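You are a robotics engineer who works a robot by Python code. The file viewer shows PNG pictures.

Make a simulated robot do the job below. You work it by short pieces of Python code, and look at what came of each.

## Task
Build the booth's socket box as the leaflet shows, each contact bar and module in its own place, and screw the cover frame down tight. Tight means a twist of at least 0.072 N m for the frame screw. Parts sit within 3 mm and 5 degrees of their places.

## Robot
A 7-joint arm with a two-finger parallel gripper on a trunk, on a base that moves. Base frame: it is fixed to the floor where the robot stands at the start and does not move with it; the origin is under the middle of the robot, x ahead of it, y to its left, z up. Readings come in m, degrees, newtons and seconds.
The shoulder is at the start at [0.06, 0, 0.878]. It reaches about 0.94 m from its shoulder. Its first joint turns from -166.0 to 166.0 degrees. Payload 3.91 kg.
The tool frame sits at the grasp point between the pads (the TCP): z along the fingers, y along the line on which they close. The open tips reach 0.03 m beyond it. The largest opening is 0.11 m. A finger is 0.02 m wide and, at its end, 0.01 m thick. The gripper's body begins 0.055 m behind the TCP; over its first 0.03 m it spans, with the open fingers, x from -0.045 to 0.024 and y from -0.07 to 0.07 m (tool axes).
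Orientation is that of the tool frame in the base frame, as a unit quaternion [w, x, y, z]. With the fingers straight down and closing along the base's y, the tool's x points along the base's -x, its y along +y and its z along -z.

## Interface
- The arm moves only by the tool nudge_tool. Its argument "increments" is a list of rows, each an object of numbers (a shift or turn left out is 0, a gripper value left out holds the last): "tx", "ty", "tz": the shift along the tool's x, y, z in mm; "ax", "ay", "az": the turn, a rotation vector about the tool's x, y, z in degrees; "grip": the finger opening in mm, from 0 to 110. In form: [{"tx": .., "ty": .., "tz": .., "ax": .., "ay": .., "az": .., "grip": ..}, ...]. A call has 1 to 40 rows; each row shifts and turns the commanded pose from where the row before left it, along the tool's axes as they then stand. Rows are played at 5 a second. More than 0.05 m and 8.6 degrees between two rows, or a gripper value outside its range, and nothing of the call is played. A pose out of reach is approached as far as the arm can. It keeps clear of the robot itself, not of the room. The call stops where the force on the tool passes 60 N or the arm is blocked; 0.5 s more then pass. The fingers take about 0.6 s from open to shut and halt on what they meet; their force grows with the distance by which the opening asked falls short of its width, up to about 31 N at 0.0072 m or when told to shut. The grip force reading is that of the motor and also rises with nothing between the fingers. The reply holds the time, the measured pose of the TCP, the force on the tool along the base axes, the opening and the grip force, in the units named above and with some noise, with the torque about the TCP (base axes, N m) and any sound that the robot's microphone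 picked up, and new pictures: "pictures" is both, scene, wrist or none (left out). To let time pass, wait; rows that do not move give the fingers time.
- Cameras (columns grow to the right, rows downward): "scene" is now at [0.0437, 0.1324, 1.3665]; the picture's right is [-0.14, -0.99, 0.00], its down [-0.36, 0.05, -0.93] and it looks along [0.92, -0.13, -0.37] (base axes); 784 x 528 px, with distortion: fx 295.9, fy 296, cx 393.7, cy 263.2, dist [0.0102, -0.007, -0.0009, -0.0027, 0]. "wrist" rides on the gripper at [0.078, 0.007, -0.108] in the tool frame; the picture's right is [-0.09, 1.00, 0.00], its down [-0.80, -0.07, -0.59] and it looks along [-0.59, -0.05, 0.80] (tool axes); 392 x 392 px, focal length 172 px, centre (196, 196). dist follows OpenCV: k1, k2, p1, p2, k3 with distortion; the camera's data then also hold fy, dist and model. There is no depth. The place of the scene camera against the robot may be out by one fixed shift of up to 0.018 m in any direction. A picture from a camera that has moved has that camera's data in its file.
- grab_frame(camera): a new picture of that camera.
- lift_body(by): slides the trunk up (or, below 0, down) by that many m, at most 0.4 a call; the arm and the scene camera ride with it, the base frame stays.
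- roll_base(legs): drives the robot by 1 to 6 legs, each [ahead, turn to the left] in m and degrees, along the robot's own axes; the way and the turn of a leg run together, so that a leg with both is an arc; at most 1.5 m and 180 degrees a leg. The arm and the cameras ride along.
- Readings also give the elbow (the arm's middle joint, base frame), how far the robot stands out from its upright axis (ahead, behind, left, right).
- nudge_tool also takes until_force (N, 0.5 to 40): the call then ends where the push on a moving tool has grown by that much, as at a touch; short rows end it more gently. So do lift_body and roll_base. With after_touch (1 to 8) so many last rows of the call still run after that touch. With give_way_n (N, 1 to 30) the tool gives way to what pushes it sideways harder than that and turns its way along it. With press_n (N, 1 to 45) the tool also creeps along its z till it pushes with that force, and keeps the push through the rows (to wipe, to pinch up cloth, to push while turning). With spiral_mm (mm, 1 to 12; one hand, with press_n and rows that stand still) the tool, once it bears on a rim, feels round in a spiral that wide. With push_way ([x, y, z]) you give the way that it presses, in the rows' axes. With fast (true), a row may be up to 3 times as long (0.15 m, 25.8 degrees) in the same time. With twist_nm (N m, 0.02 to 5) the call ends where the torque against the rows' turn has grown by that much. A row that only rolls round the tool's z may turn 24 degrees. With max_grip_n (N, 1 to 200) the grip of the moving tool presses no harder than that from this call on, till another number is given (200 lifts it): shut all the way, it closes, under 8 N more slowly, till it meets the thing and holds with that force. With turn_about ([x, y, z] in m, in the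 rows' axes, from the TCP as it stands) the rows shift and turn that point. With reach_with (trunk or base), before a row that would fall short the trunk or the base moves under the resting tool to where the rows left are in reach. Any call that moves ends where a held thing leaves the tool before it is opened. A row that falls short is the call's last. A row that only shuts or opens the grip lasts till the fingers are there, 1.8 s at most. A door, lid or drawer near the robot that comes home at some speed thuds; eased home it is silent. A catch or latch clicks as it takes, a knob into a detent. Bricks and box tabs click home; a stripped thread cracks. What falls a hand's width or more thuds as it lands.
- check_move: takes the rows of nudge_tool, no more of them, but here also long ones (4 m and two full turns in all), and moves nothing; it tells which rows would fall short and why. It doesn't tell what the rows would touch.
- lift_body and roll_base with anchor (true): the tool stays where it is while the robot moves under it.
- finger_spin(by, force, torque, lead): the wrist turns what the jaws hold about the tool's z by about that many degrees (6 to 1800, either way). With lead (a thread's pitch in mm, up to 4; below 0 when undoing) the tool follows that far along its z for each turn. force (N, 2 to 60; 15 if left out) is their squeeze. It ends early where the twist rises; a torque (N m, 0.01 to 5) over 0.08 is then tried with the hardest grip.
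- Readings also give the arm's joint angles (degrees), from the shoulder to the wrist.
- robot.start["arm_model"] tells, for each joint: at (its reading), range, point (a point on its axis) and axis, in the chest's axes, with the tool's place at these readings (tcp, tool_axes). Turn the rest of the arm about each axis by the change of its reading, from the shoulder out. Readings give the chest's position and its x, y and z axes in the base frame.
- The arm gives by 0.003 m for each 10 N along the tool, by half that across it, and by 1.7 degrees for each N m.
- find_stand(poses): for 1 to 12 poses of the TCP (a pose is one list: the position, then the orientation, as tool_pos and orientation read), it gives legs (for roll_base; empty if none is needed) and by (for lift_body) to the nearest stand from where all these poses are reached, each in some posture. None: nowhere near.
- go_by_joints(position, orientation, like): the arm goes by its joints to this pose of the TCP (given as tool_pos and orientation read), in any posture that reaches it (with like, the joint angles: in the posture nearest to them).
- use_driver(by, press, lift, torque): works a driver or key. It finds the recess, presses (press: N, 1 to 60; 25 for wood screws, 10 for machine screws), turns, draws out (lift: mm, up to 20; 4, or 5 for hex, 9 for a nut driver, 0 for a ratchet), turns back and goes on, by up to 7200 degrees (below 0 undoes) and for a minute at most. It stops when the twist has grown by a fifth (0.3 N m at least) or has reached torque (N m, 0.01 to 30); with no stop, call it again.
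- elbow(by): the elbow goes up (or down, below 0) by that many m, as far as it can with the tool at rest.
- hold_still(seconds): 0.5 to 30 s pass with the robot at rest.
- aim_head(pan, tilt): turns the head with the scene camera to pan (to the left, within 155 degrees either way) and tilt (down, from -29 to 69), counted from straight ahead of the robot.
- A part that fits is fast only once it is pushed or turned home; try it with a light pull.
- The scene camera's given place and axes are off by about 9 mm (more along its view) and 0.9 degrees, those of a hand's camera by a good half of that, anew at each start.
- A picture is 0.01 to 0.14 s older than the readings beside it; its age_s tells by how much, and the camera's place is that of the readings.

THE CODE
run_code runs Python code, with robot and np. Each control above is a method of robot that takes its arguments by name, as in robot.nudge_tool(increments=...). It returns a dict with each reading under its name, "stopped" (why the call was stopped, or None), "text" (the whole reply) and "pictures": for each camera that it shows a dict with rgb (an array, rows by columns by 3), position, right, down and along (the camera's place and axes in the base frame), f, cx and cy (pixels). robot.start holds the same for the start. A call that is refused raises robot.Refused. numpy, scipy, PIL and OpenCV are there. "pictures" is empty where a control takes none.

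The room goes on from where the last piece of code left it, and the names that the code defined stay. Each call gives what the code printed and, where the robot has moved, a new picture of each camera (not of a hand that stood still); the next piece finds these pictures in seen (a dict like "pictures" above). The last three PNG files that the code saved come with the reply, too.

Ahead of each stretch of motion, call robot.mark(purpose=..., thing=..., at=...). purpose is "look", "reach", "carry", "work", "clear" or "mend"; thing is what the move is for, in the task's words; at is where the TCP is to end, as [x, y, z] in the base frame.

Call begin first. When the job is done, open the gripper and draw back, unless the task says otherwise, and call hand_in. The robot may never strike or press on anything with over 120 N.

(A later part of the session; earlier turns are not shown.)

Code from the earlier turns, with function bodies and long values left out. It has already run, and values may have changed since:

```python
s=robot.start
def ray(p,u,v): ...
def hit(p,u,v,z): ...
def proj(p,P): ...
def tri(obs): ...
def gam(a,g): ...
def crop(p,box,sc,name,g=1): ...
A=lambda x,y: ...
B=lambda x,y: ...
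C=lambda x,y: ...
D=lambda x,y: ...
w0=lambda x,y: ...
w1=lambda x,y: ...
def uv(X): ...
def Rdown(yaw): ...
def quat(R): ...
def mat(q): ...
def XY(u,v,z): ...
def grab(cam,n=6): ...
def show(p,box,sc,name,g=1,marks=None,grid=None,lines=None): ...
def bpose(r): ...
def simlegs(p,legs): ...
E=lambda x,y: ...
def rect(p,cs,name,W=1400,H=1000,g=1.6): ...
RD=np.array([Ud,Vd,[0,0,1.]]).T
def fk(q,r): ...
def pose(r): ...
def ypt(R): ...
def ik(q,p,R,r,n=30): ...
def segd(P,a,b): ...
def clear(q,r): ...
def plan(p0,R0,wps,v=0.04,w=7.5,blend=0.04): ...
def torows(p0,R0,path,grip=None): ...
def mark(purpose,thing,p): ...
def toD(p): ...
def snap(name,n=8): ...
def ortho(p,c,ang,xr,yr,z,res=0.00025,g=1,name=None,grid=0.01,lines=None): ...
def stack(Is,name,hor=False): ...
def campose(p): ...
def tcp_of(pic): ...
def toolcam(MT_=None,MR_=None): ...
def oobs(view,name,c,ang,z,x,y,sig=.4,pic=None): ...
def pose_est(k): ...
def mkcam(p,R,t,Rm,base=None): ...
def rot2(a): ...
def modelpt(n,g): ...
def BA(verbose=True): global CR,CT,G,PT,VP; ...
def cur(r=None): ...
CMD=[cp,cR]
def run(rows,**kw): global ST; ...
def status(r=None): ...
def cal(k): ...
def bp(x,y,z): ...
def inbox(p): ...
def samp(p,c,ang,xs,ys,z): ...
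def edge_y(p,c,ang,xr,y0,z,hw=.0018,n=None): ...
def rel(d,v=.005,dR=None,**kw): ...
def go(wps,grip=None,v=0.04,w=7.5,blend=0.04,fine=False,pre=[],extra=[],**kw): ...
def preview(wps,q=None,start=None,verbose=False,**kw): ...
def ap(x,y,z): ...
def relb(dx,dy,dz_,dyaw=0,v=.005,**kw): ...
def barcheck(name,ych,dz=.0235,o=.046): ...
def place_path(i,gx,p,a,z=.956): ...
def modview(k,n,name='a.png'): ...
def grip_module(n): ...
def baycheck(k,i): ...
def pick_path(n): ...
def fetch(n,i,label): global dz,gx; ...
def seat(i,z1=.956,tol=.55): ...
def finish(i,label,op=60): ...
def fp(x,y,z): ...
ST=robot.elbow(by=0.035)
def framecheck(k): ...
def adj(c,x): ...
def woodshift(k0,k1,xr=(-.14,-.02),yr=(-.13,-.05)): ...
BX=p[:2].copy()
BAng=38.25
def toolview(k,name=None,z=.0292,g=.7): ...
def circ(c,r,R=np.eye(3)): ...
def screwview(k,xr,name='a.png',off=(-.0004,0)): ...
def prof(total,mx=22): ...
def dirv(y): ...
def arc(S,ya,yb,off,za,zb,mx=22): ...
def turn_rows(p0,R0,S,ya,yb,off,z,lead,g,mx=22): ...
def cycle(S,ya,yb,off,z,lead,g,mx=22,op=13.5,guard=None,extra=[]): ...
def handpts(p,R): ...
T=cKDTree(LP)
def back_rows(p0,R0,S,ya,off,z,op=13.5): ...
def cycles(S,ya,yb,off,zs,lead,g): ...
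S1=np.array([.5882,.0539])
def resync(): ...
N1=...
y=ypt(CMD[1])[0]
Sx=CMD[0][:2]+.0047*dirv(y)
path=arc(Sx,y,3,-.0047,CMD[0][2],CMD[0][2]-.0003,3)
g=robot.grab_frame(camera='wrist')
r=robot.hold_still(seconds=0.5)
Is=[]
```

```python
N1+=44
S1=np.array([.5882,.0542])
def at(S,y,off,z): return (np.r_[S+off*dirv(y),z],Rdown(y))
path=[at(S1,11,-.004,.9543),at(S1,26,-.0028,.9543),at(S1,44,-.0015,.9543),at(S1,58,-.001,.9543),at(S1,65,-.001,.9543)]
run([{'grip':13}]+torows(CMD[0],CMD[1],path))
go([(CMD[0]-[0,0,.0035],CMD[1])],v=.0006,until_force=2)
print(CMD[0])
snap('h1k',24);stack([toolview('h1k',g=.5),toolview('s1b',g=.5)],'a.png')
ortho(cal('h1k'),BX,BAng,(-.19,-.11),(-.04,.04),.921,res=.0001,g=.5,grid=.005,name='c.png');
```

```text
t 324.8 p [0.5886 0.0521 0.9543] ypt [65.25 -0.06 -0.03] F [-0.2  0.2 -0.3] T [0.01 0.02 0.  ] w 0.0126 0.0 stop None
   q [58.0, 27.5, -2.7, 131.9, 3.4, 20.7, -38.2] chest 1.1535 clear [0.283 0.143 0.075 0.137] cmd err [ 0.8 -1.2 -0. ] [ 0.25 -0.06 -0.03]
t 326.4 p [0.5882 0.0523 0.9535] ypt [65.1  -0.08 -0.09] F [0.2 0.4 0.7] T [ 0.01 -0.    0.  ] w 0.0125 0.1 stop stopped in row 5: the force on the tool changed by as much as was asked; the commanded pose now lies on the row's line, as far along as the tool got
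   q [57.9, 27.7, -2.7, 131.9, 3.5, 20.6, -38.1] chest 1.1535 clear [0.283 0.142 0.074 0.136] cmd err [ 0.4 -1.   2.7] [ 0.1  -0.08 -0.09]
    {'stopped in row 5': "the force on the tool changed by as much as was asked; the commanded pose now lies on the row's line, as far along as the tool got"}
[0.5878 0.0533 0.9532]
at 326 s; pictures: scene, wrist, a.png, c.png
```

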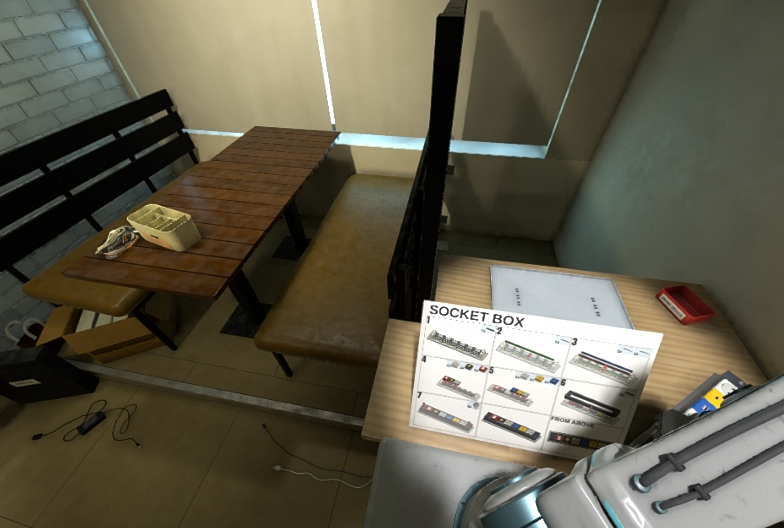

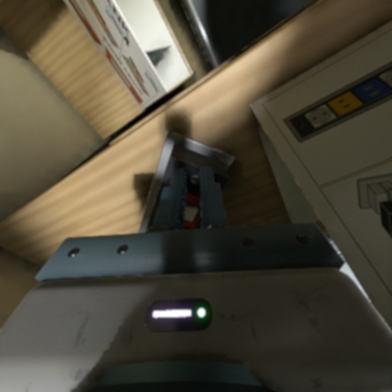

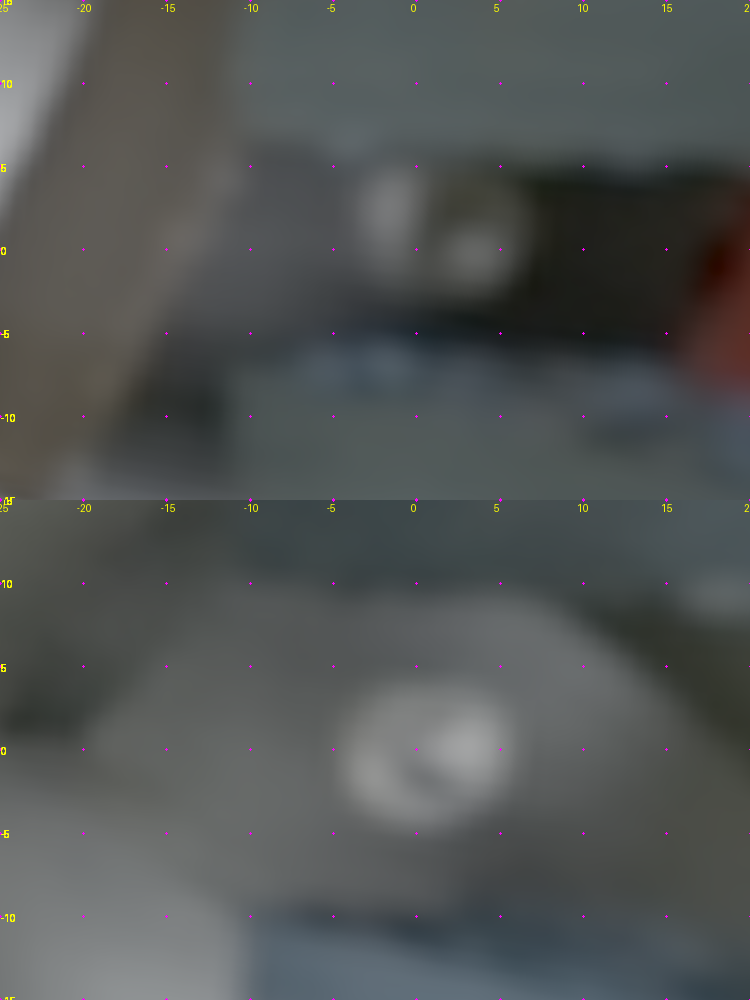

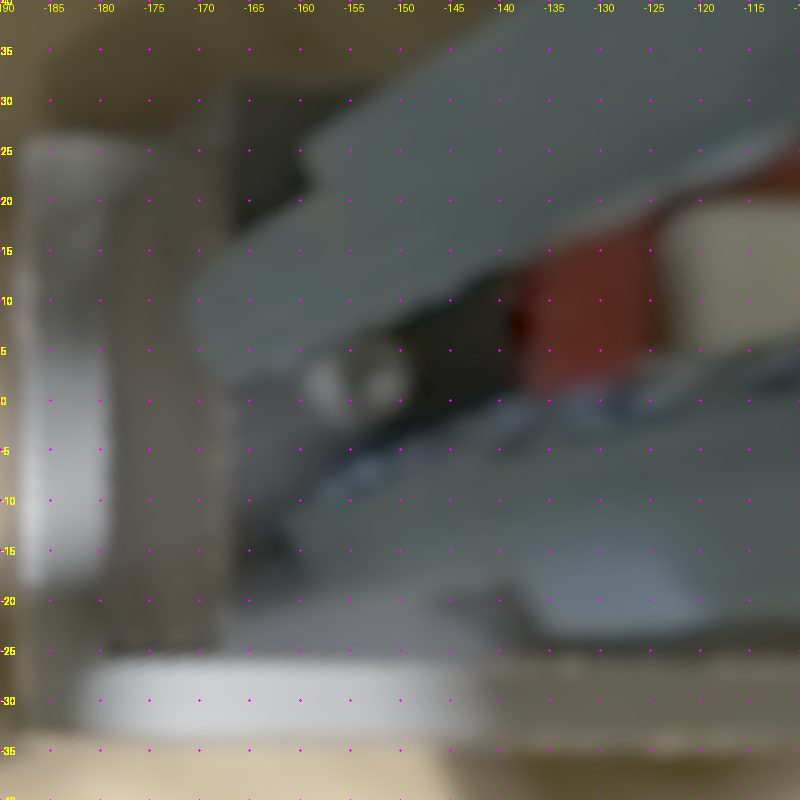

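```python
CMD[0][2]=.9534
run([{'ty':1.4,'tx':-.5,'tz':-.2},{'grip':0}])
Sx=CMD[0][:2]+.001*dirv(65)
path=arc(Sx,65,8,-.001,CMD[0][2],CMD[0][2],6)
run(torows(CMD[0],CMD[1],path),twist_nm=.10)
print(ST['text'])
```

```text
t 327.0 p [0.5874 0.0532 0.9534] ypt [65.1  -0.1  -0.05] F [0.5 1.1 0.8] T [-0.   -0.03  0.01] w 0.008 30.6 stop None
   q [57.7, 27.6, -2.7, 132.0, 3.5, 20.6, -37.9] chest 1.1535 clear [0.283 0.141 0.073 0.135] cmd err [ 0.7 -1.1 -0.2] [ 0.1  -0.1  -0.05]
t 331.7 p [0.5866 0.0537 0.9533] ypt [ 8.02 -0.12 -0.27] F [-0.2 -0.5  0.5] T [0. 0. 0.] w 0.0076 30.7 stop None
   q [45.0, 28.6, -17.0, 132.0, 21.5, 22.0, 2.5] chest 1.1535 clear [0.283 0.14  0.073 0.075] cmd err [ 0.4 -1.4 -0.3] [ 0.02 -0.12 -0.27]
t: 331.7
tool_pos: [0.8322, -0.3144, 0.9527]
orientation: [-0.002, 0.256, 0.967, -0.002]
ft_force: [-0.5, -0.3, 0.5]
wrist_torque: [0.0, 0.0, 0.0]
gripper_width: 0.0076
grip_force: 30.7
joint angles: [45.0, 28.6, -17.0, 132.0, 21.5, 22.0, 2.5]
elbow: [0.6808, -0.251, 1.4713]
joints allow a turn about the tool's z of: [210.0, -260.0]
trunk travel left (down, up): [-0.599, 0.011]
robot x, y, heading: [0.4322, -0.3164, 52.9]
stands out: [0.302, 0.256, 0.258, 0.369]
chest position: [0.4322, -0.3184, 1.1535]
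chest axes: [[0.6037, 0.7972, 0.0], [-0.7972, 0.6037, 0.0002], [0.0002, -0.0001, 1.0]]
head pan, tilt: [10.1, 45.0]
at 332 s; pictures: scene, wrist
```

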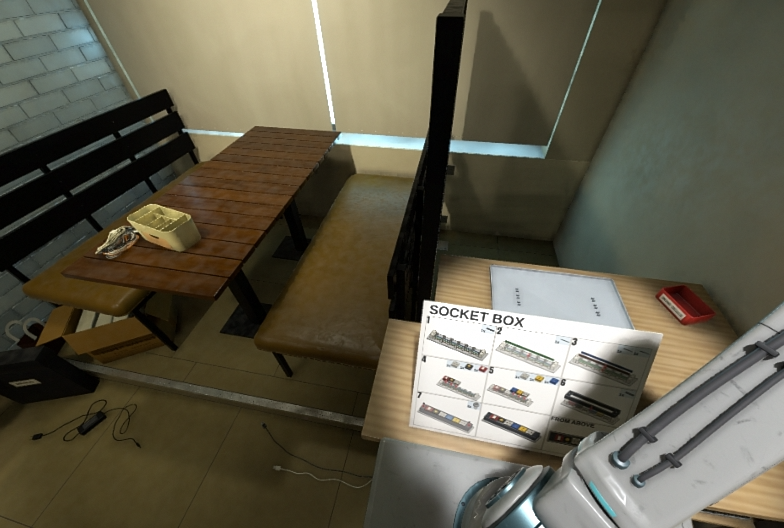

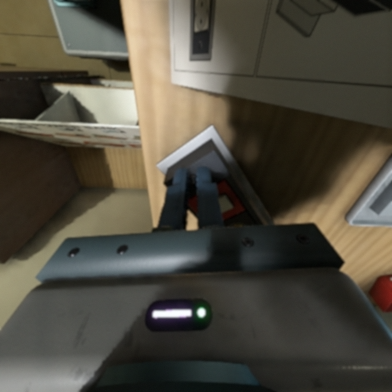

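```python
N1+=57
S1=Sx.copy();print(S1)
for i in range(6):
    r=cycle(S1,66,9,-.001,.9537,.0005,0,mx=14.5,op=13,guard=.06);N1+=66-ypt(cur()[1])[0]
    if r['stopped'] or np.linalg.norm(r['ft_force'])>10 or r['wrist_torque'][2]>.06: break
snap('h1l',24);stack([toolview('h1k',g=.5),toolview('h1l',g=.5)],'a.png')
ortho(cal('h1l'),BX,BAng,(-.19,-.11),(-.04,.04),.921,res=.0001,g=.5,grid=.005,name='c.png');print(N1)
```

```text
[0.5871 0.0552]
t 333.1 p [0.5868 0.0526 0.9533] ypt [66.3  -0.1  -0.06] F [-0.8 -0.1  1.3] T [0.   0.03 0.01] w 0.0127 0.1 stop None
   q [57.9, 27.6, -2.4, 132.1, 3.1, 20.5, -38.7] chest 1.1535 clear [0.283 0.141 0.073 0.136] cmd err [ 0.1 -1.7 -0.4] [ 0.3  -0.1  -0.06]
t 334.4 p [0.5868 0.0526 0.953 ] ypt [64.31 -0.11 -0.04] F [ 0.6 -0.6 -0.5] T [ 0.02 -0.01 -0.05] w 0.0079 31.0 stop stopped in row 3: the torque grew by the amount asked; the commanded pose is now the measured one
   q [57.6, 27.6, -2.8, 132.1, 3.8, 20.5, -37.4] chest 1.1535 clear [0.283 0.141 0.073 0.134] cmd err [ 0.7 -2.5 -0.6] [55.31 -0.11 -0.04]
    {'stopped in row 3': 'the torque grew by the amount asked; the commanded pose is now the measured one'}
1618.5558293882088
at 334 s; pictures: scene, wrist, a.png, c.png
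```

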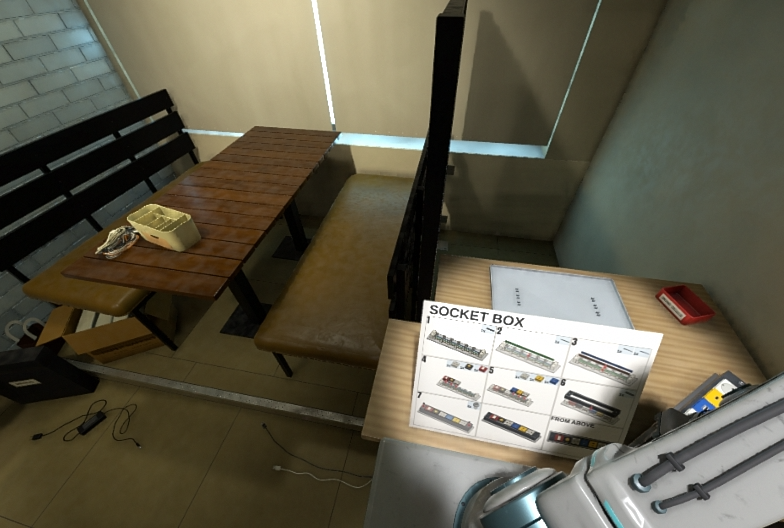

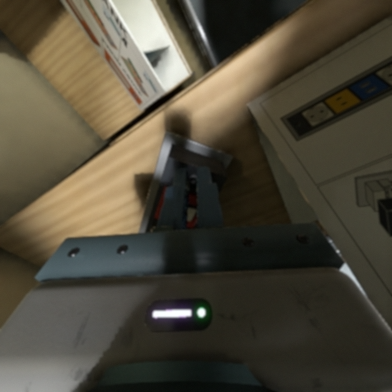

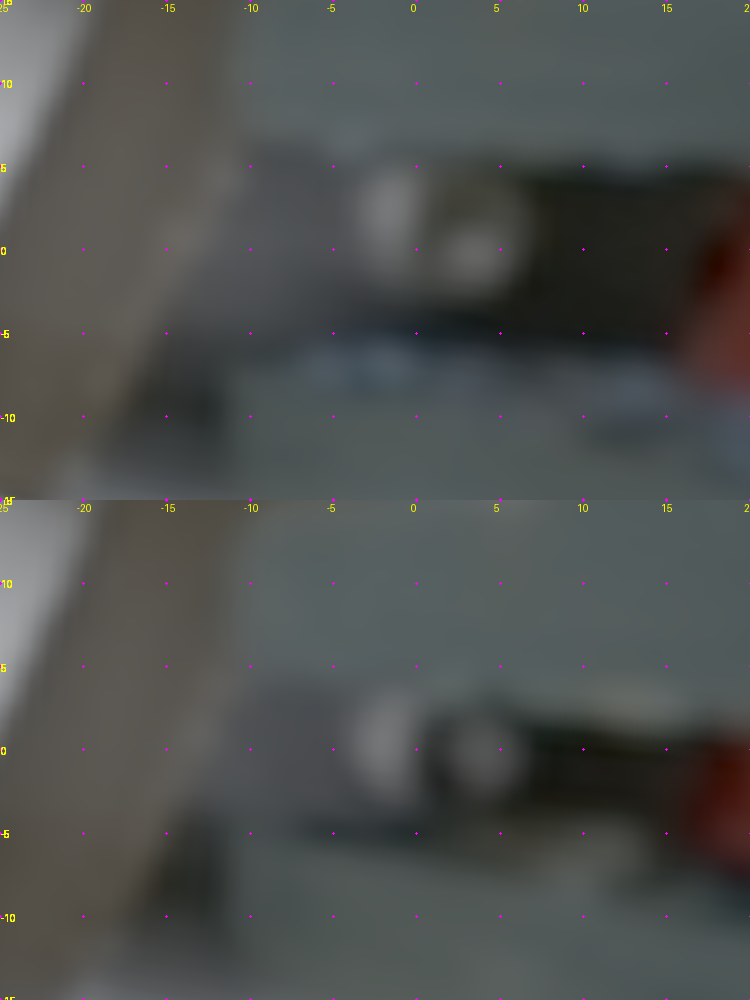

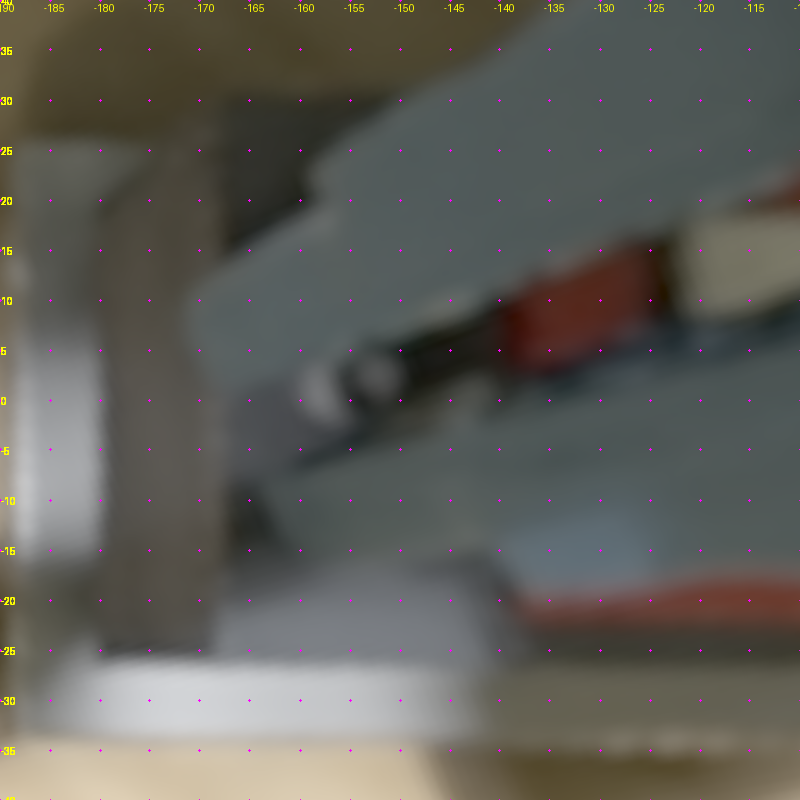

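```python
def tq(n=4):
    global ST
    o=[]
    for i in range(n):
        r=robot.nudge_tool(increments=[{'tz':0}],pictures='wrist');ST=r;o.append(np.r_[r['t'],RD.T@np.array(r['ft_force']),r['wrist_torque'][2],ypt(cur(r)[1])[0]])
        ex={k:v for k,v in r.items() if k not in s and not k.startswith('joints allow') and k!='mean force'}
        if ex:print(ex)
    o=np.array(o);print('t',o[:,0],'Tz',o[:,4],'mean',o[:,1:].mean(0).round(3));return o[:,4].mean()
resync();tq(3)
run([{'az':1.5},{'az':2},{'az':2},{'az':1},{'az':.5}],twist_nm=.16)
tq(4)
```

```text
t [334.6 334.9 335.2] Tz [-0.02  0.    0.03] mean [-0.061  0.079  0.567  0.003 64.362]
t 337.2 p [0.5867 0.053  0.9532] ypt [57.76 -0.12 -0.05] F [ 0.5 -0.5  0.8] T [-0.01  0.02  0.09] w 0.008 30.3 stop None
   q [56.1, 27.7, -4.5, 132.0, 6.0, 20.6, -32.9] chest 1.1535 clear [0.283 0.141 0.073 0.128] cmd err [-0.2  0.4  0.2] [ 0.45 -0.02 -0.01]
t [337.4 337.7 338.  338.3] Tz [-0.03 -0.01 -0.03  0.04] mean [-0.473  0.203  0.35  -0.008 57.572]
at 338 s; pictures: scene, wrist
```

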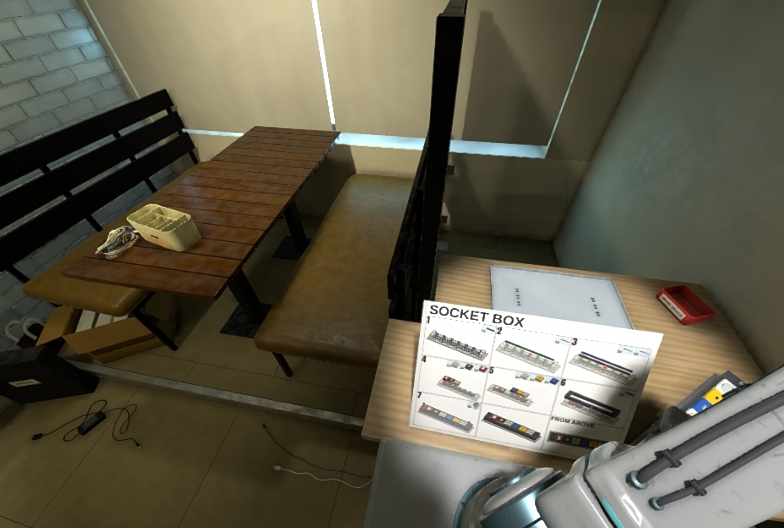

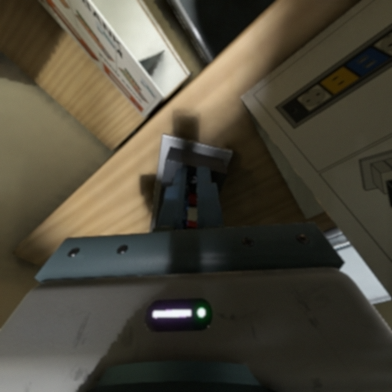

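```python
def slow(by,tw,step=2.5):
    n=int(np.ceil(by/step));y0=ypt(cur()[1])[0]
    r=run([{'az':by/n} for i in range(n)],twist_nm=tw)
    print('turned',round(y0-ypt(cur()[1])[0],2))
    if r['stopped']:resync()
    return r
r=slow(20,.10)
```

```text
t 340.6 p [0.5869 0.0531 0.9527] ypt [37.76 -0.22  0.12] F [-0.5  1.1  0.7] T [ 0.08 -0.02  0.06] w 0.0079 31.0 stop None
   q [52.2, 27.9, -9.1, 132.1, 12.6, 20.9, -19.2] chest 1.1535 clear [0.282 0.141 0.073 0.109] cmd err [ 0.   0.5 -0.3] [ 0.46 -0.11  0.15]
turned 19.8
at 341 s; pictures: scene, wrist
```

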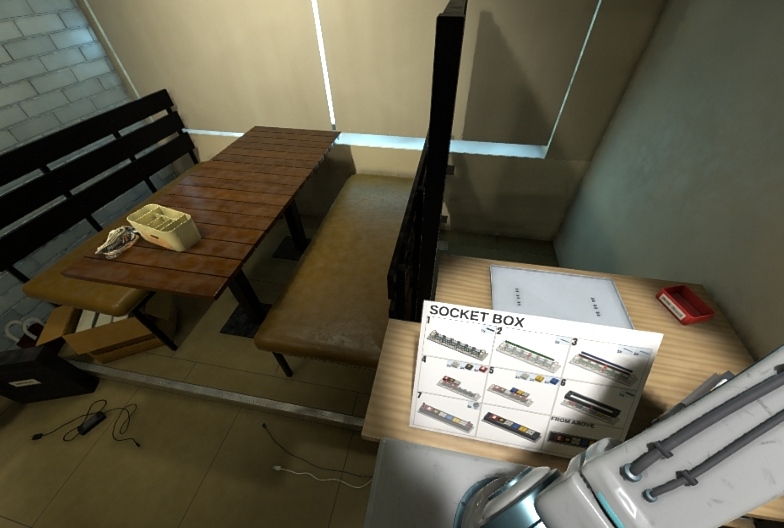

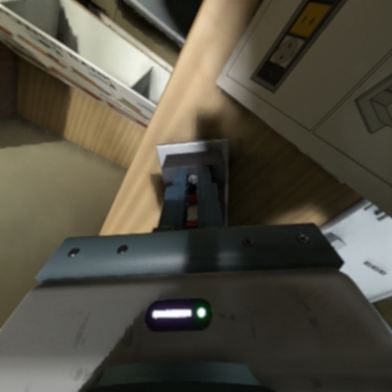

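```python
snap('h1m',24)
tq(1)
for tw in (.06,.08,.095):
    left=ypt(cur()[1])[0]-6
    r=slow(min(12,left),tw)
    if not r['stopped']: break
snap('h1n',24);stack([toolview('h1m',g=.5),toolview('h1n',g=.5)],'a.png')
```

```text
t [340.8] Tz [0.01] mean [-1.107  3.063 -0.4    0.01  37.481]
t 342.4 p [0.587  0.0536 0.9534] ypt [30.61 -0.29  0.09] F [-1.1 -0.1  0.1] T [ 0.01 -0.02 -0.04] w 0.0078 30.7 stop stopped in row 4: the torque grew by the amount asked; the commanded pose is now the measured one
   q [50.6, 28.0, -10.8, 132.0, 14.9, 21.2, -14.1] chest 1.1535 clear [0.283 0.141 0.073 0.101] cmd err [0.2 1.  0.3] [ 5.3  -0.18  0.13]
    {'stopped in row 4': 'the torque grew by the amount asked; the commanded pose is now the measured one'}
turned 6.87
t 343.3 p [0.5869 0.053  0.9538] ypt [29.79 -0.2   0.15] F [0.6 0.8 0.1] T [-0.02  0.06 -0.04] w 0.0078 30.4 stop stopped in row 2: the torque grew by the amount asked; the commanded pose is now the measured one
   q [50.4, 28.0, -11.1, 132.0, 15.1, 21.2, -13.5] chest 1.1535 clear [0.283 0.142 0.073 0.101] cmd err [-0.1 -0.6  0.4] [11.18  0.09  0.06]
    {'stopped in row 2': 'the torque grew by the amount asked; the commanded pose is now the measured one'}
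turned 0.82
t 344.3 p [0.5866 0.0532 0.9536] ypt [26.32 -0.26  0.08] F [ 0.4 -1.   0.9] T [ 0.08 -0.02 -0.02] w 0.008 31.3 stop stopped in row 3: the torque grew by the amount asked; the commanded pose is now the measured one
   q [49.6, 28.1, -11.9, 132.0, 16.2, 21.3, -11.0] chest 1.1535 clear [0.283 0.141 0.073 0.097] cmd err [-0.3  0.2 -0.2] [ 8.53 -0.06 -0.07]
    {'stopped in row 3': 'the torque grew by the amount asked; the commanded pose is now the measured one'}
turned 3.47
at 344 s; pictures: scene, wrist, a.png
```

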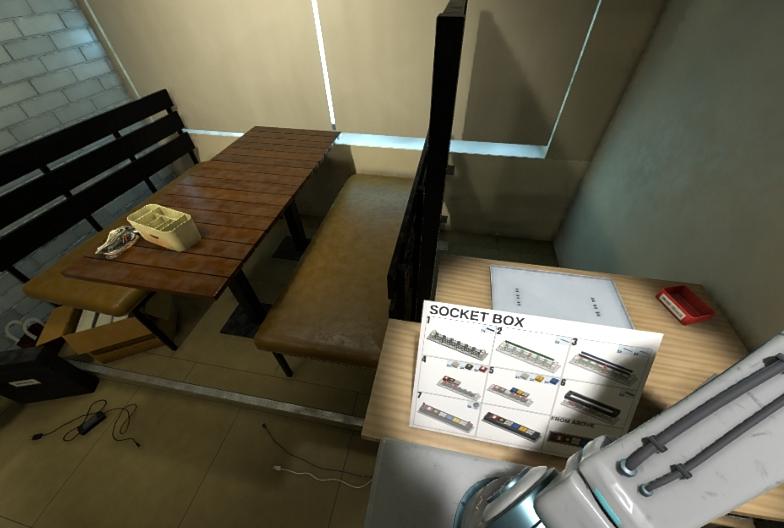

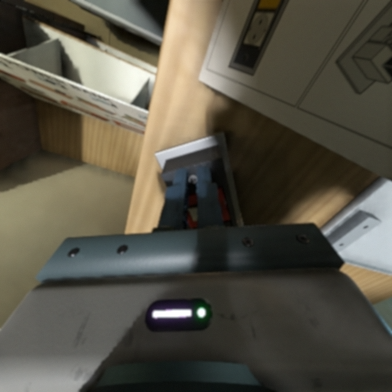

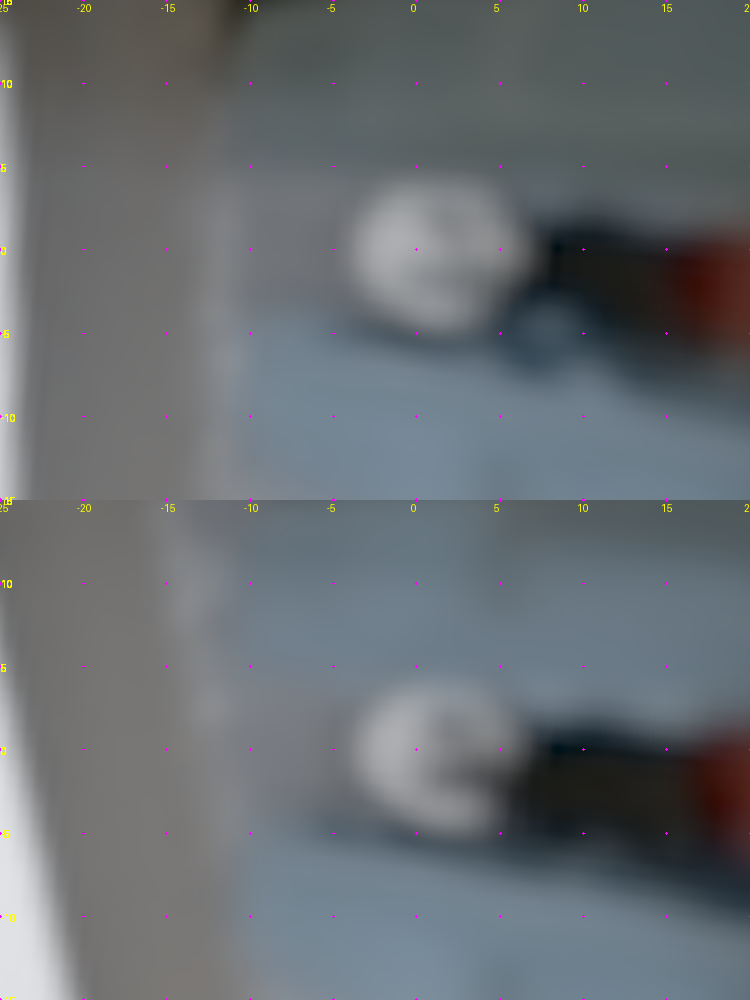

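```python
tq(2)
r=slow(ypt(cur()[1])[0]-7,.105)
print(CMD[0],cur()[0])
```

```text
t [344.5 344.8] Tz [0.   0.05] mean [-0.264 -0.394  0.1    0.025 26.352]
t 347.1 p [0.5873 0.0541 0.9533] ypt [ 7.12 -0.22  0.24] F [1.2 0.8 0.5] T [ 0.01 -0.01  0.05] w 0.0081 31.3 stop None
   q [45.7, 28.6, -16.5, 132.0, 22.3, 21.9, 2.4] chest 1.1535 clear [0.283 0.142 0.073 0.075] cmd err [ 0.6  0.9 -0.3] [0.17 0.04 0.15]
turned 19.25
[0.5866 0.0532 0.9536] [0.5873 0.0541 0.9533]
at 347 s; pictures: scene, wrist
```

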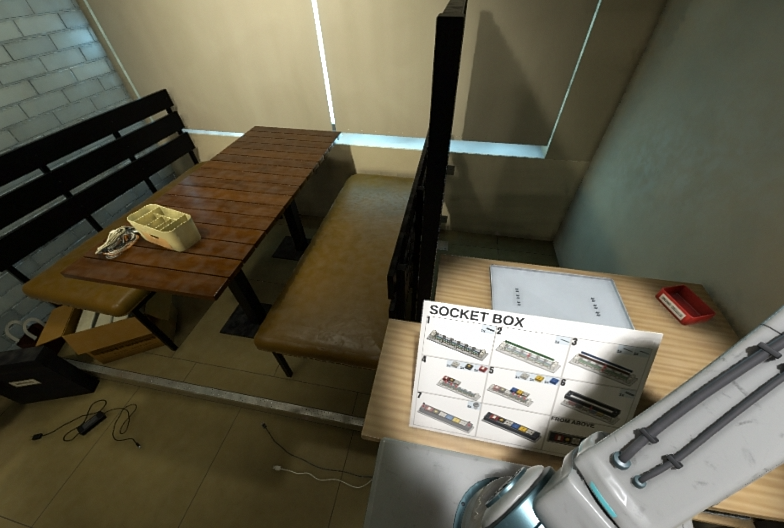

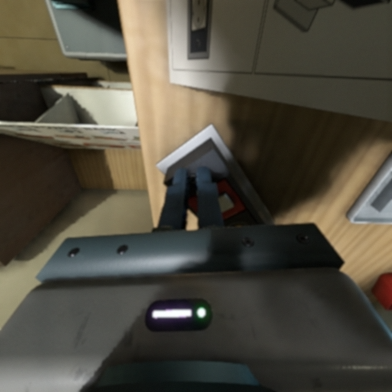

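```python
N1+=57
S1=np.array([.5876,.0541])
r1,(p,R)=back_rows(CMD[0],CMD[1],S1,64.6,-.001,.9536,13)
run(r1+[{'grip':0}])
snap('h1o',24)
r=slow(27.3,.105)
snap('h1p',24)
def crop(k): return toolview(k,g=.6).crop((280,130,600,370))
stack([crop('h1l'),crop('h1o')],'a.png',True);stack([crop('h1m'),crop('h1p'),crop('h1n')],'b.png',True)
```

```text
t 349.2 p [0.5875 0.0535 0.9534] ypt [64.67 -0.13  0.18] F [-1.1 -0.6  0.5] T [-0.01  0.02  0.03] w 0.008 31.0 stop None
   q [58.1, 27.6, -2.4, 132.0, 3.9, 20.4, -37.9] chest 1.1535 clear [0.283 0.142 0.074 0.135] cmd err [ 0.4  0.3 -0.2] [ 0.07 -0.13  0.18]
t 352.9 p [0.5878 0.0538 0.9531] ypt [37.48 -0.11  0.04] F [-0.6 -0.6 -0.1] T [-0.03  0.    0.07] w 0.008 31.3 stop None
   q [51.9, 27.9, -9.3, 132.0, 12.6, 20.9, -18.8] chest 1.1535 clear [0.283 0.141 0.073 0.109] cmd err [ 0.6  0.6 -0.5] [ 0.18 -0.11  0.04]
turned 27.19
at 353 s; pictures: scene, wrist, a.png, b.png
```

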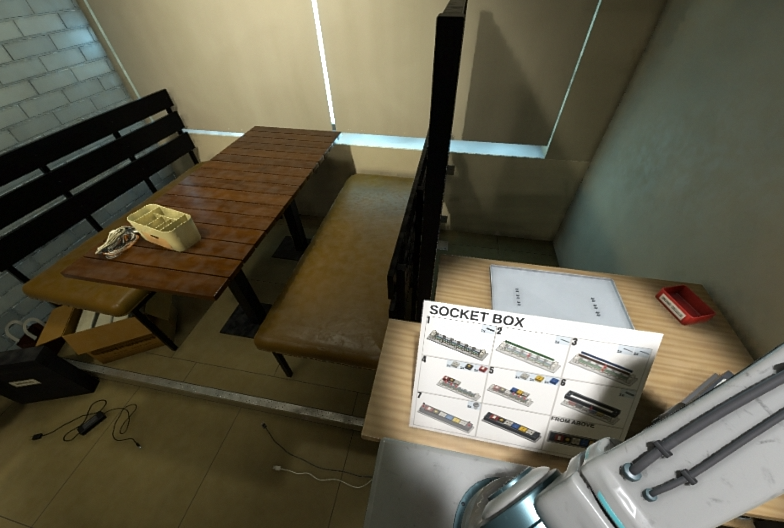

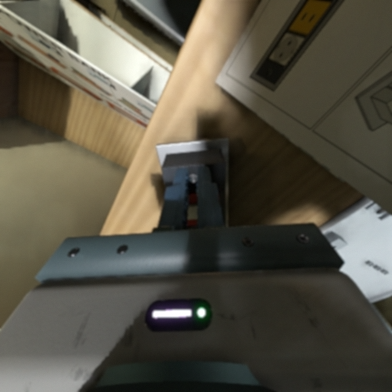

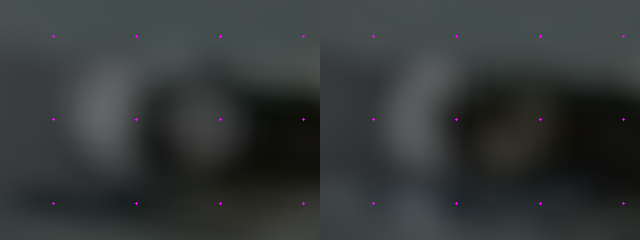

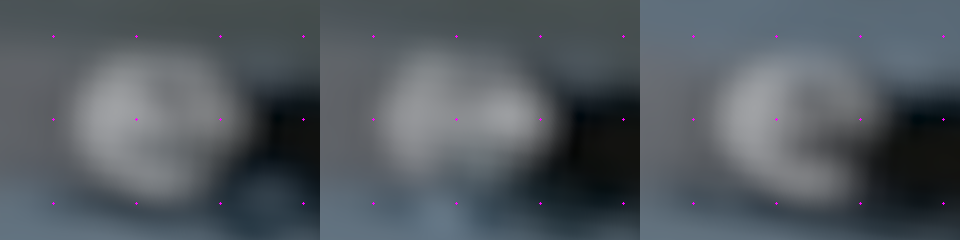

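```python
tq(1)
r=slow(30,.105)
if not r['stopped']:
    N1+=57
    r1,(p,R)=back_rows(CMD[0],CMD[1],S1,64.6,-.001,.9536,13)
    run(r1+[{'grip':0}])
    snap('h1q',24)
    r=slow(27.3,.105)
snap('h1r',24)
stack([crop('h1m'),crop('h1p'),crop('h1r')],'b.png',True)
```

```text
t [353.2] Tz [0.04] mean [ 0.255  0.324  0.     0.04  37.212]
t 355.6 p [0.5873 0.0537 0.9532] ypt [26.26 -0.1   0.28] F [ 0.4 -0.3 -0.3] T [ 0.07 -0.01 -0.01] w 0.0078 30.5 stop stopped in row 6: the torque grew by the amount asked; the commanded pose is now the measured one
   q [49.9, 28.1, -11.7, 132.1, 16.4, 21.1, -11.2] chest 1.1535 clear [0.283 0.141 0.073 0.097] cmd err [ 0.1  0.5 -0.4] [18.96 -0.1   0.28]
    {'stopped in row 6': 'the torque grew by the amount asked; the commanded pose is now the measured one'}
turned 10.95
at 356 s; pictures: scene, wrist, b.png
```

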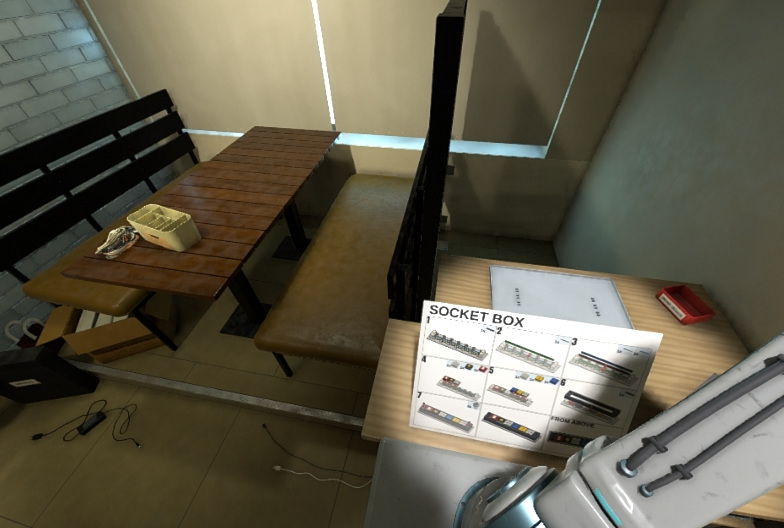

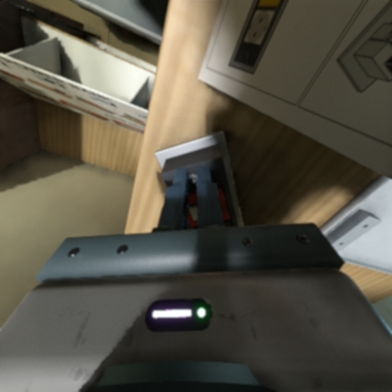

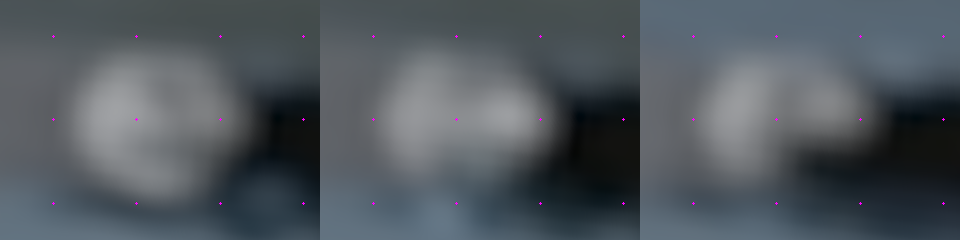

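```python
tq(3)
r=slow(19,.12)
tq(2)
snap('h1s',24)
```

```text
t [355.9 356.2 356.5] Tz [ 0.02 -0.02 -0.01] mean [-0.934  0.499  0.967 -0.003 26.362]
t 359.2 p [0.5879 0.0536 0.953 ] ypt [ 7.65 -0.02  0.29] F [ 0.5  0.2 -0.5] T [-0.04 -0.04  0.07] w 0.0078 30.5 stop None
   q [45.9, 28.6, -16.3, 132.0, 22.2, 21.7, 2.0] chest 1.1535 clear [0.283 0.142 0.074 0.075] cmd err [ 0.7 -0.1 -0.3] [0.39 0.07 0.02]
turned 18.74
t [359.5 359.8] Tz [0.04 0.02] mean [0.536 0.288 0.4   0.03  7.525]
at 360 s; pictures: scene, wrist
```

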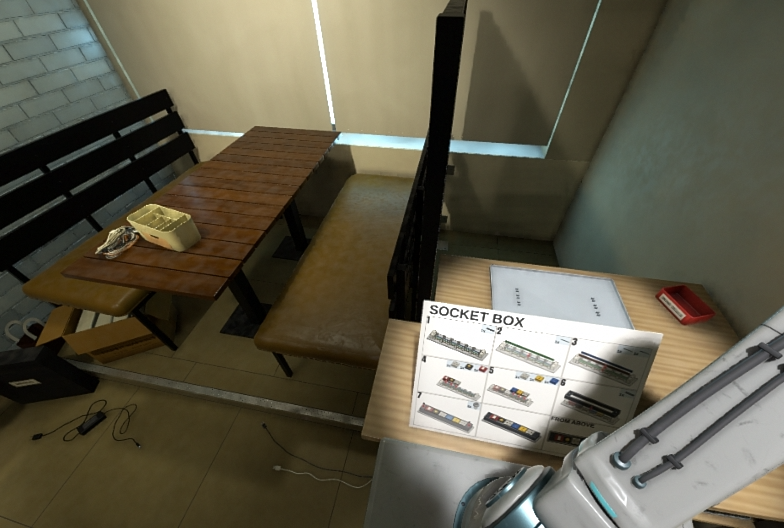

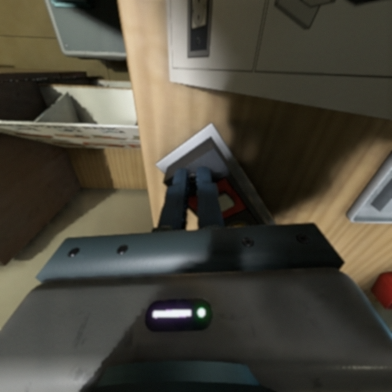

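```python
N1+=57
run([{'grip':13}])
r=run([{'az':-2.5}]*7,twist_nm=.03)
if r['stopped']:resync()
r1,(p,R)=back_rows(CMD[0],CMD[1],S1,64.6,-.001,.9536,13)
run(r1[1:]+[{'grip':0}])
snap('h1t',24)
r=slow(27.3,.12)
snap('h1u',24)
stack([crop('h1l'),crop('h1o'),crop('h1t')],'a.png',True);stack([crop('h1m'),crop('h1p'),crop('h1u')],'b.png',True)
```

```text
t 360.5 p [0.5877 0.0531 0.9532] ypt [ 7.52 -0.01  0.28] F [ 0.3 -0.1 -0.7] T [-0.02  0.01 -0.01] w 0.0131 0.0 stop None
   q [45.8, 28.5, -16.4, 132.1, 22.2, 21.7, 2.1] chest 1.1535 clear [0.283 0.142 0.074 0.076] cmd err [ 0.4 -0.6 -0. ] [0.26 0.08 0.  ]
    {'mean force': [-0.49, -0.25, 0.48]}
t 362.2 p [0.5877 0.0535 0.9529] ypt [24.78 -0.13  0.32] F [-0.7 -0.6  0.7] T [ 0.   -0.02  0.01] w 0.0131 0.0 stop None
   q [49.5, 28.1, -12.2, 132.0, 16.8, 21.2, -10.1] chest 1.1535 clear [0.283 0.142 0.074 0.095] cmd err [ 0.5 -0.2 -0.3] [ 0.02 -0.03  0.05]
t 363.8 p [0.587  0.0526 0.9538] ypt [64.9  -0.22  0.08] F [0.2 0.2 1.7] T [-0.01  0.01  0.01] w 0.0074 31.0 stop None
   q [58.1, 27.5, -2.5, 132.0, 3.8, 20.7, -38.1] chest 1.1535 clear [0.283 0.142 0.074 0.136] cmd err [-0.2 -0.6  0.2] [ 0.3  -0.22  0.08]
t 366.9 p [0.5872 0.0532 0.9541] ypt [37.54 -0.15 -0.07] F [-0.5 -0.6  0.3] T [-0.02 -0.01  0.04] w 0.0075 31.1 stop None
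   q [51.8, 27.8, -9.4, 132.1, 12.4, 21.0, -18.7] chest 1.1535 clear [0.283 0.141 0.073 0.109] cmd err [-0.   0.   0.5] [ 0.24 -0.15 -0.07]
turned 27.35
at 367 s; pictures: scene, wrist, a.png, b.png
```

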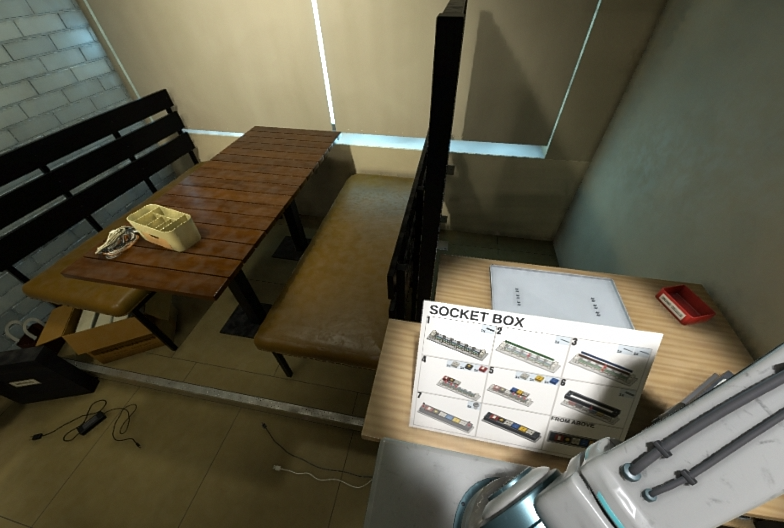

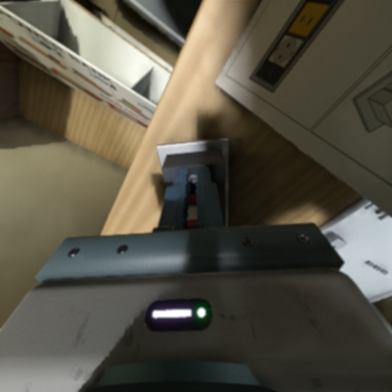

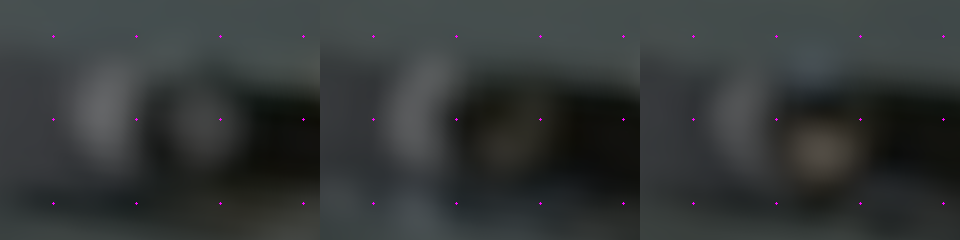

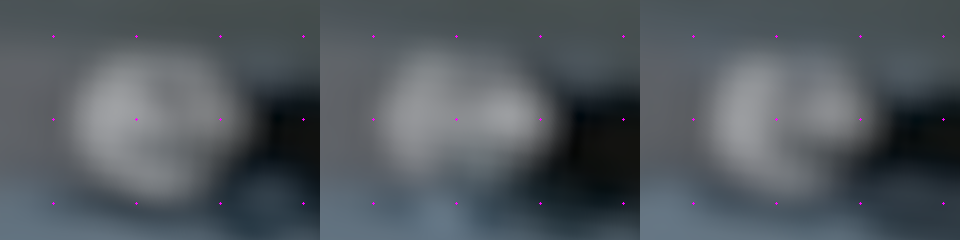

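```python
tq(3)
r=slow(28,.085)
snap('h1v',24)
```

```text
t [367.1 367.4 367.7] Tz [ 0.   -0.03 -0.03] mean [-0.081  0.485  0.1   -0.02  37.416]
t 368.8 p [0.5868 0.0537 0.9541] ypt [33.73 -0.21  0.14] F [-0.4 -0.7  0.2] T [-0.    0.02  0.  ] w 0.0074 30.9 stop stopped in row 3: the torque grew by the amount asked; the commanded pose is now the measured one
   q [51.2, 27.8, -10.1, 132.1, 13.8, 21.1, -16.2] chest 1.1535 clear [0.283 0.141 0.072 0.105] cmd err [-0.3  0.5  0.5] [24.44 -0.21  0.14]
    {'stopped in row 3': 'the torque grew by the amount asked; the commanded pose is now the measured one'}
turned 3.67
at 369 s; pictures: scene, wrist
```

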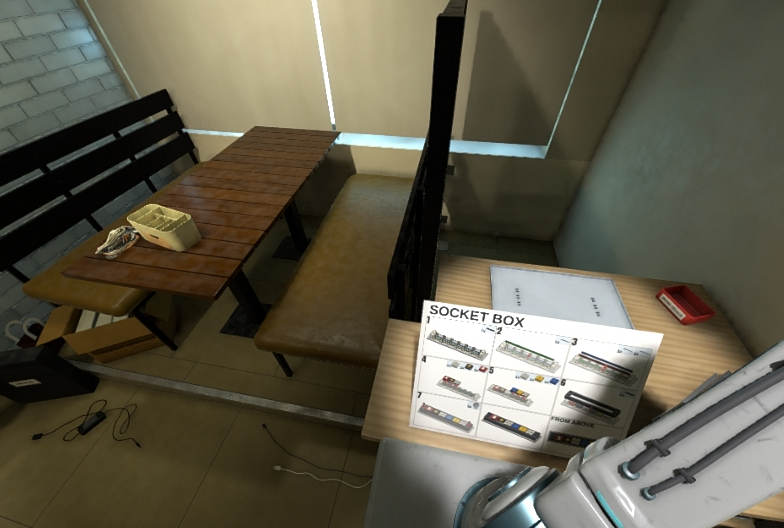

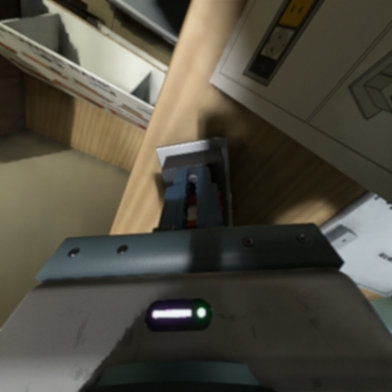

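```python
tq(2)
r=slow(26,.10)
snap('h1w',24)
```

```text
t [369.  369.3] Tz [-0.04 -0.01] mean [ 0.38  -0.654  0.45  -0.025 33.845]
t 370.2 p [0.5869 0.0536 0.9541] ypt [32.13 -0.19  0.14] F [-1.1  0.6  0.1] T [ 0.03  0.02 -0.02] w 0.0073 31.1 stop stopped in row 3: the torque grew by the amount asked; the commanded pose is now the measured one
   q [50.9, 27.8, -10.5, 132.1, 14.3, 21.1, -15.1] chest 1.1535 clear [0.283 0.142 0.073 0.104] cmd err [ 0.  -0.2  0. ] [24.4   0.02  0.  ]
    {'stopped in row 3': 'the torque grew by the amount asked; the commanded pose is now the measured one'}
turned 1.74
at 370 s; pictures: scene, wrist
```

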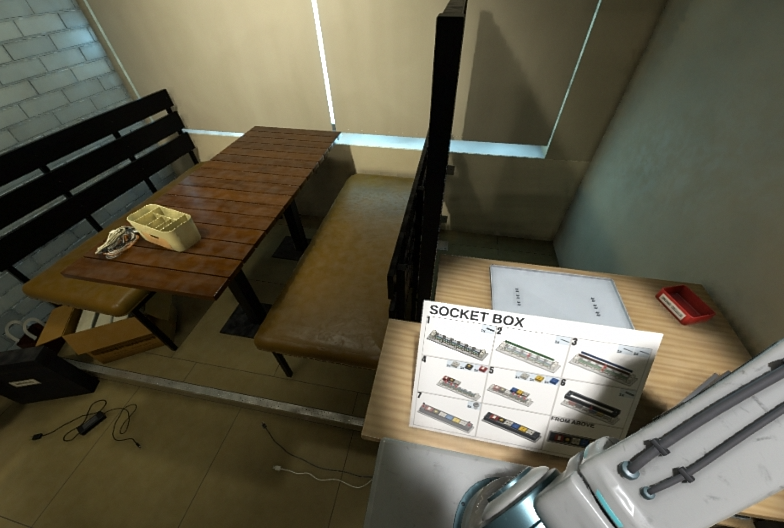

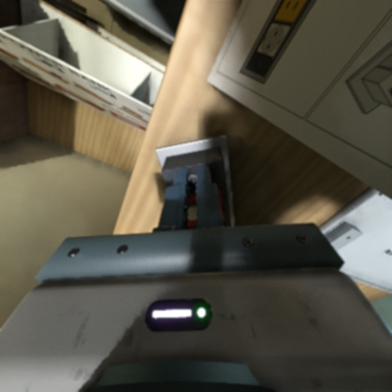

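```python
S2=np.array([.8302,.2446]);YA,YB=BAng+55,BAng-55
tgt=at(S2,YA,.0047,.962)
wps=[(np.r_[CMD[0][:2]+[.001,0],.978],Rdown(33)),(np.array([.66,.075,.985]),Rdown(48)),(np.r_[tgt[0][:2]-[.01,.008],.98],Rdown(YA-2)),tgt]
preview(wps)
print(min(T.query(handpts(p,R))[0].min() for p,R in plan(CMD[0],CMD[1],wps,.04,7.5,.03)))
mark('clear','frame screw',wps[0][0])
run([{'grip':14}])
mark('reach','frame screw',at(S2,YA,.0047,.9535)[0])
go(wps,v=.04,blend=.03)
snap('h2i',24)
print(inbox(pose_est('h2i')[0]))
ortho(cal('h2i'),BX,BAng,(.11,.19),(-.04,.04),.921,res=.0001,g=.6,grid=.005,name='a.png');
toolview('h2i','b.png',z=pose_est('h2i')[0][2]-.9265,g=.6);
```

```text
11 rows; min clear [0.202 0.148 0.076 0.111] q [ 57.  61.   2.  57.  -2.  61. -58.] elbow [0.565 0.061 1.302] margin [107.  57. 135.  15. 151.  54. 114.]
0.01926958696263398
t 370.8 p [0.5869 0.0535 0.9541] ypt [32.18 -0.23  0.19] F [ 0.5 -0.1 -0.3] T [0.04 0.04 0.01] w 0.0142 0.1 stop None
   q [51.0, 27.8, -10.4, 132.1, 14.3, 21.1, -15.2] chest 1.1535 clear [0.283 0.142 0.073 0.104] cmd err [ 0.  -0.  -0.1] [ 0.04 -0.04  0.05]
    {'mean force': [-0.15, -0.18, 0.02]}
t 373.4 p [0.8299 0.2494 0.9613] ypt [93.24 -0.05  0.12] F [-0.4  0.1 -0.6] T [-0.05  0.03  0.04] w 0.0142 0.1 stop None
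   q [57.3, 61.5, 2.3, 57.4, -2.2, 61.1, -57.7] chest 1.1535 clear [0.202 0.185 0.322 0.314] cmd err [-0.   0.1 -0.7] [-0.01 -0.05  0.12]
[0.1552 0.0045 0.9613]
at 373 s; pictures: scene, wrist, a.png, b.png
```

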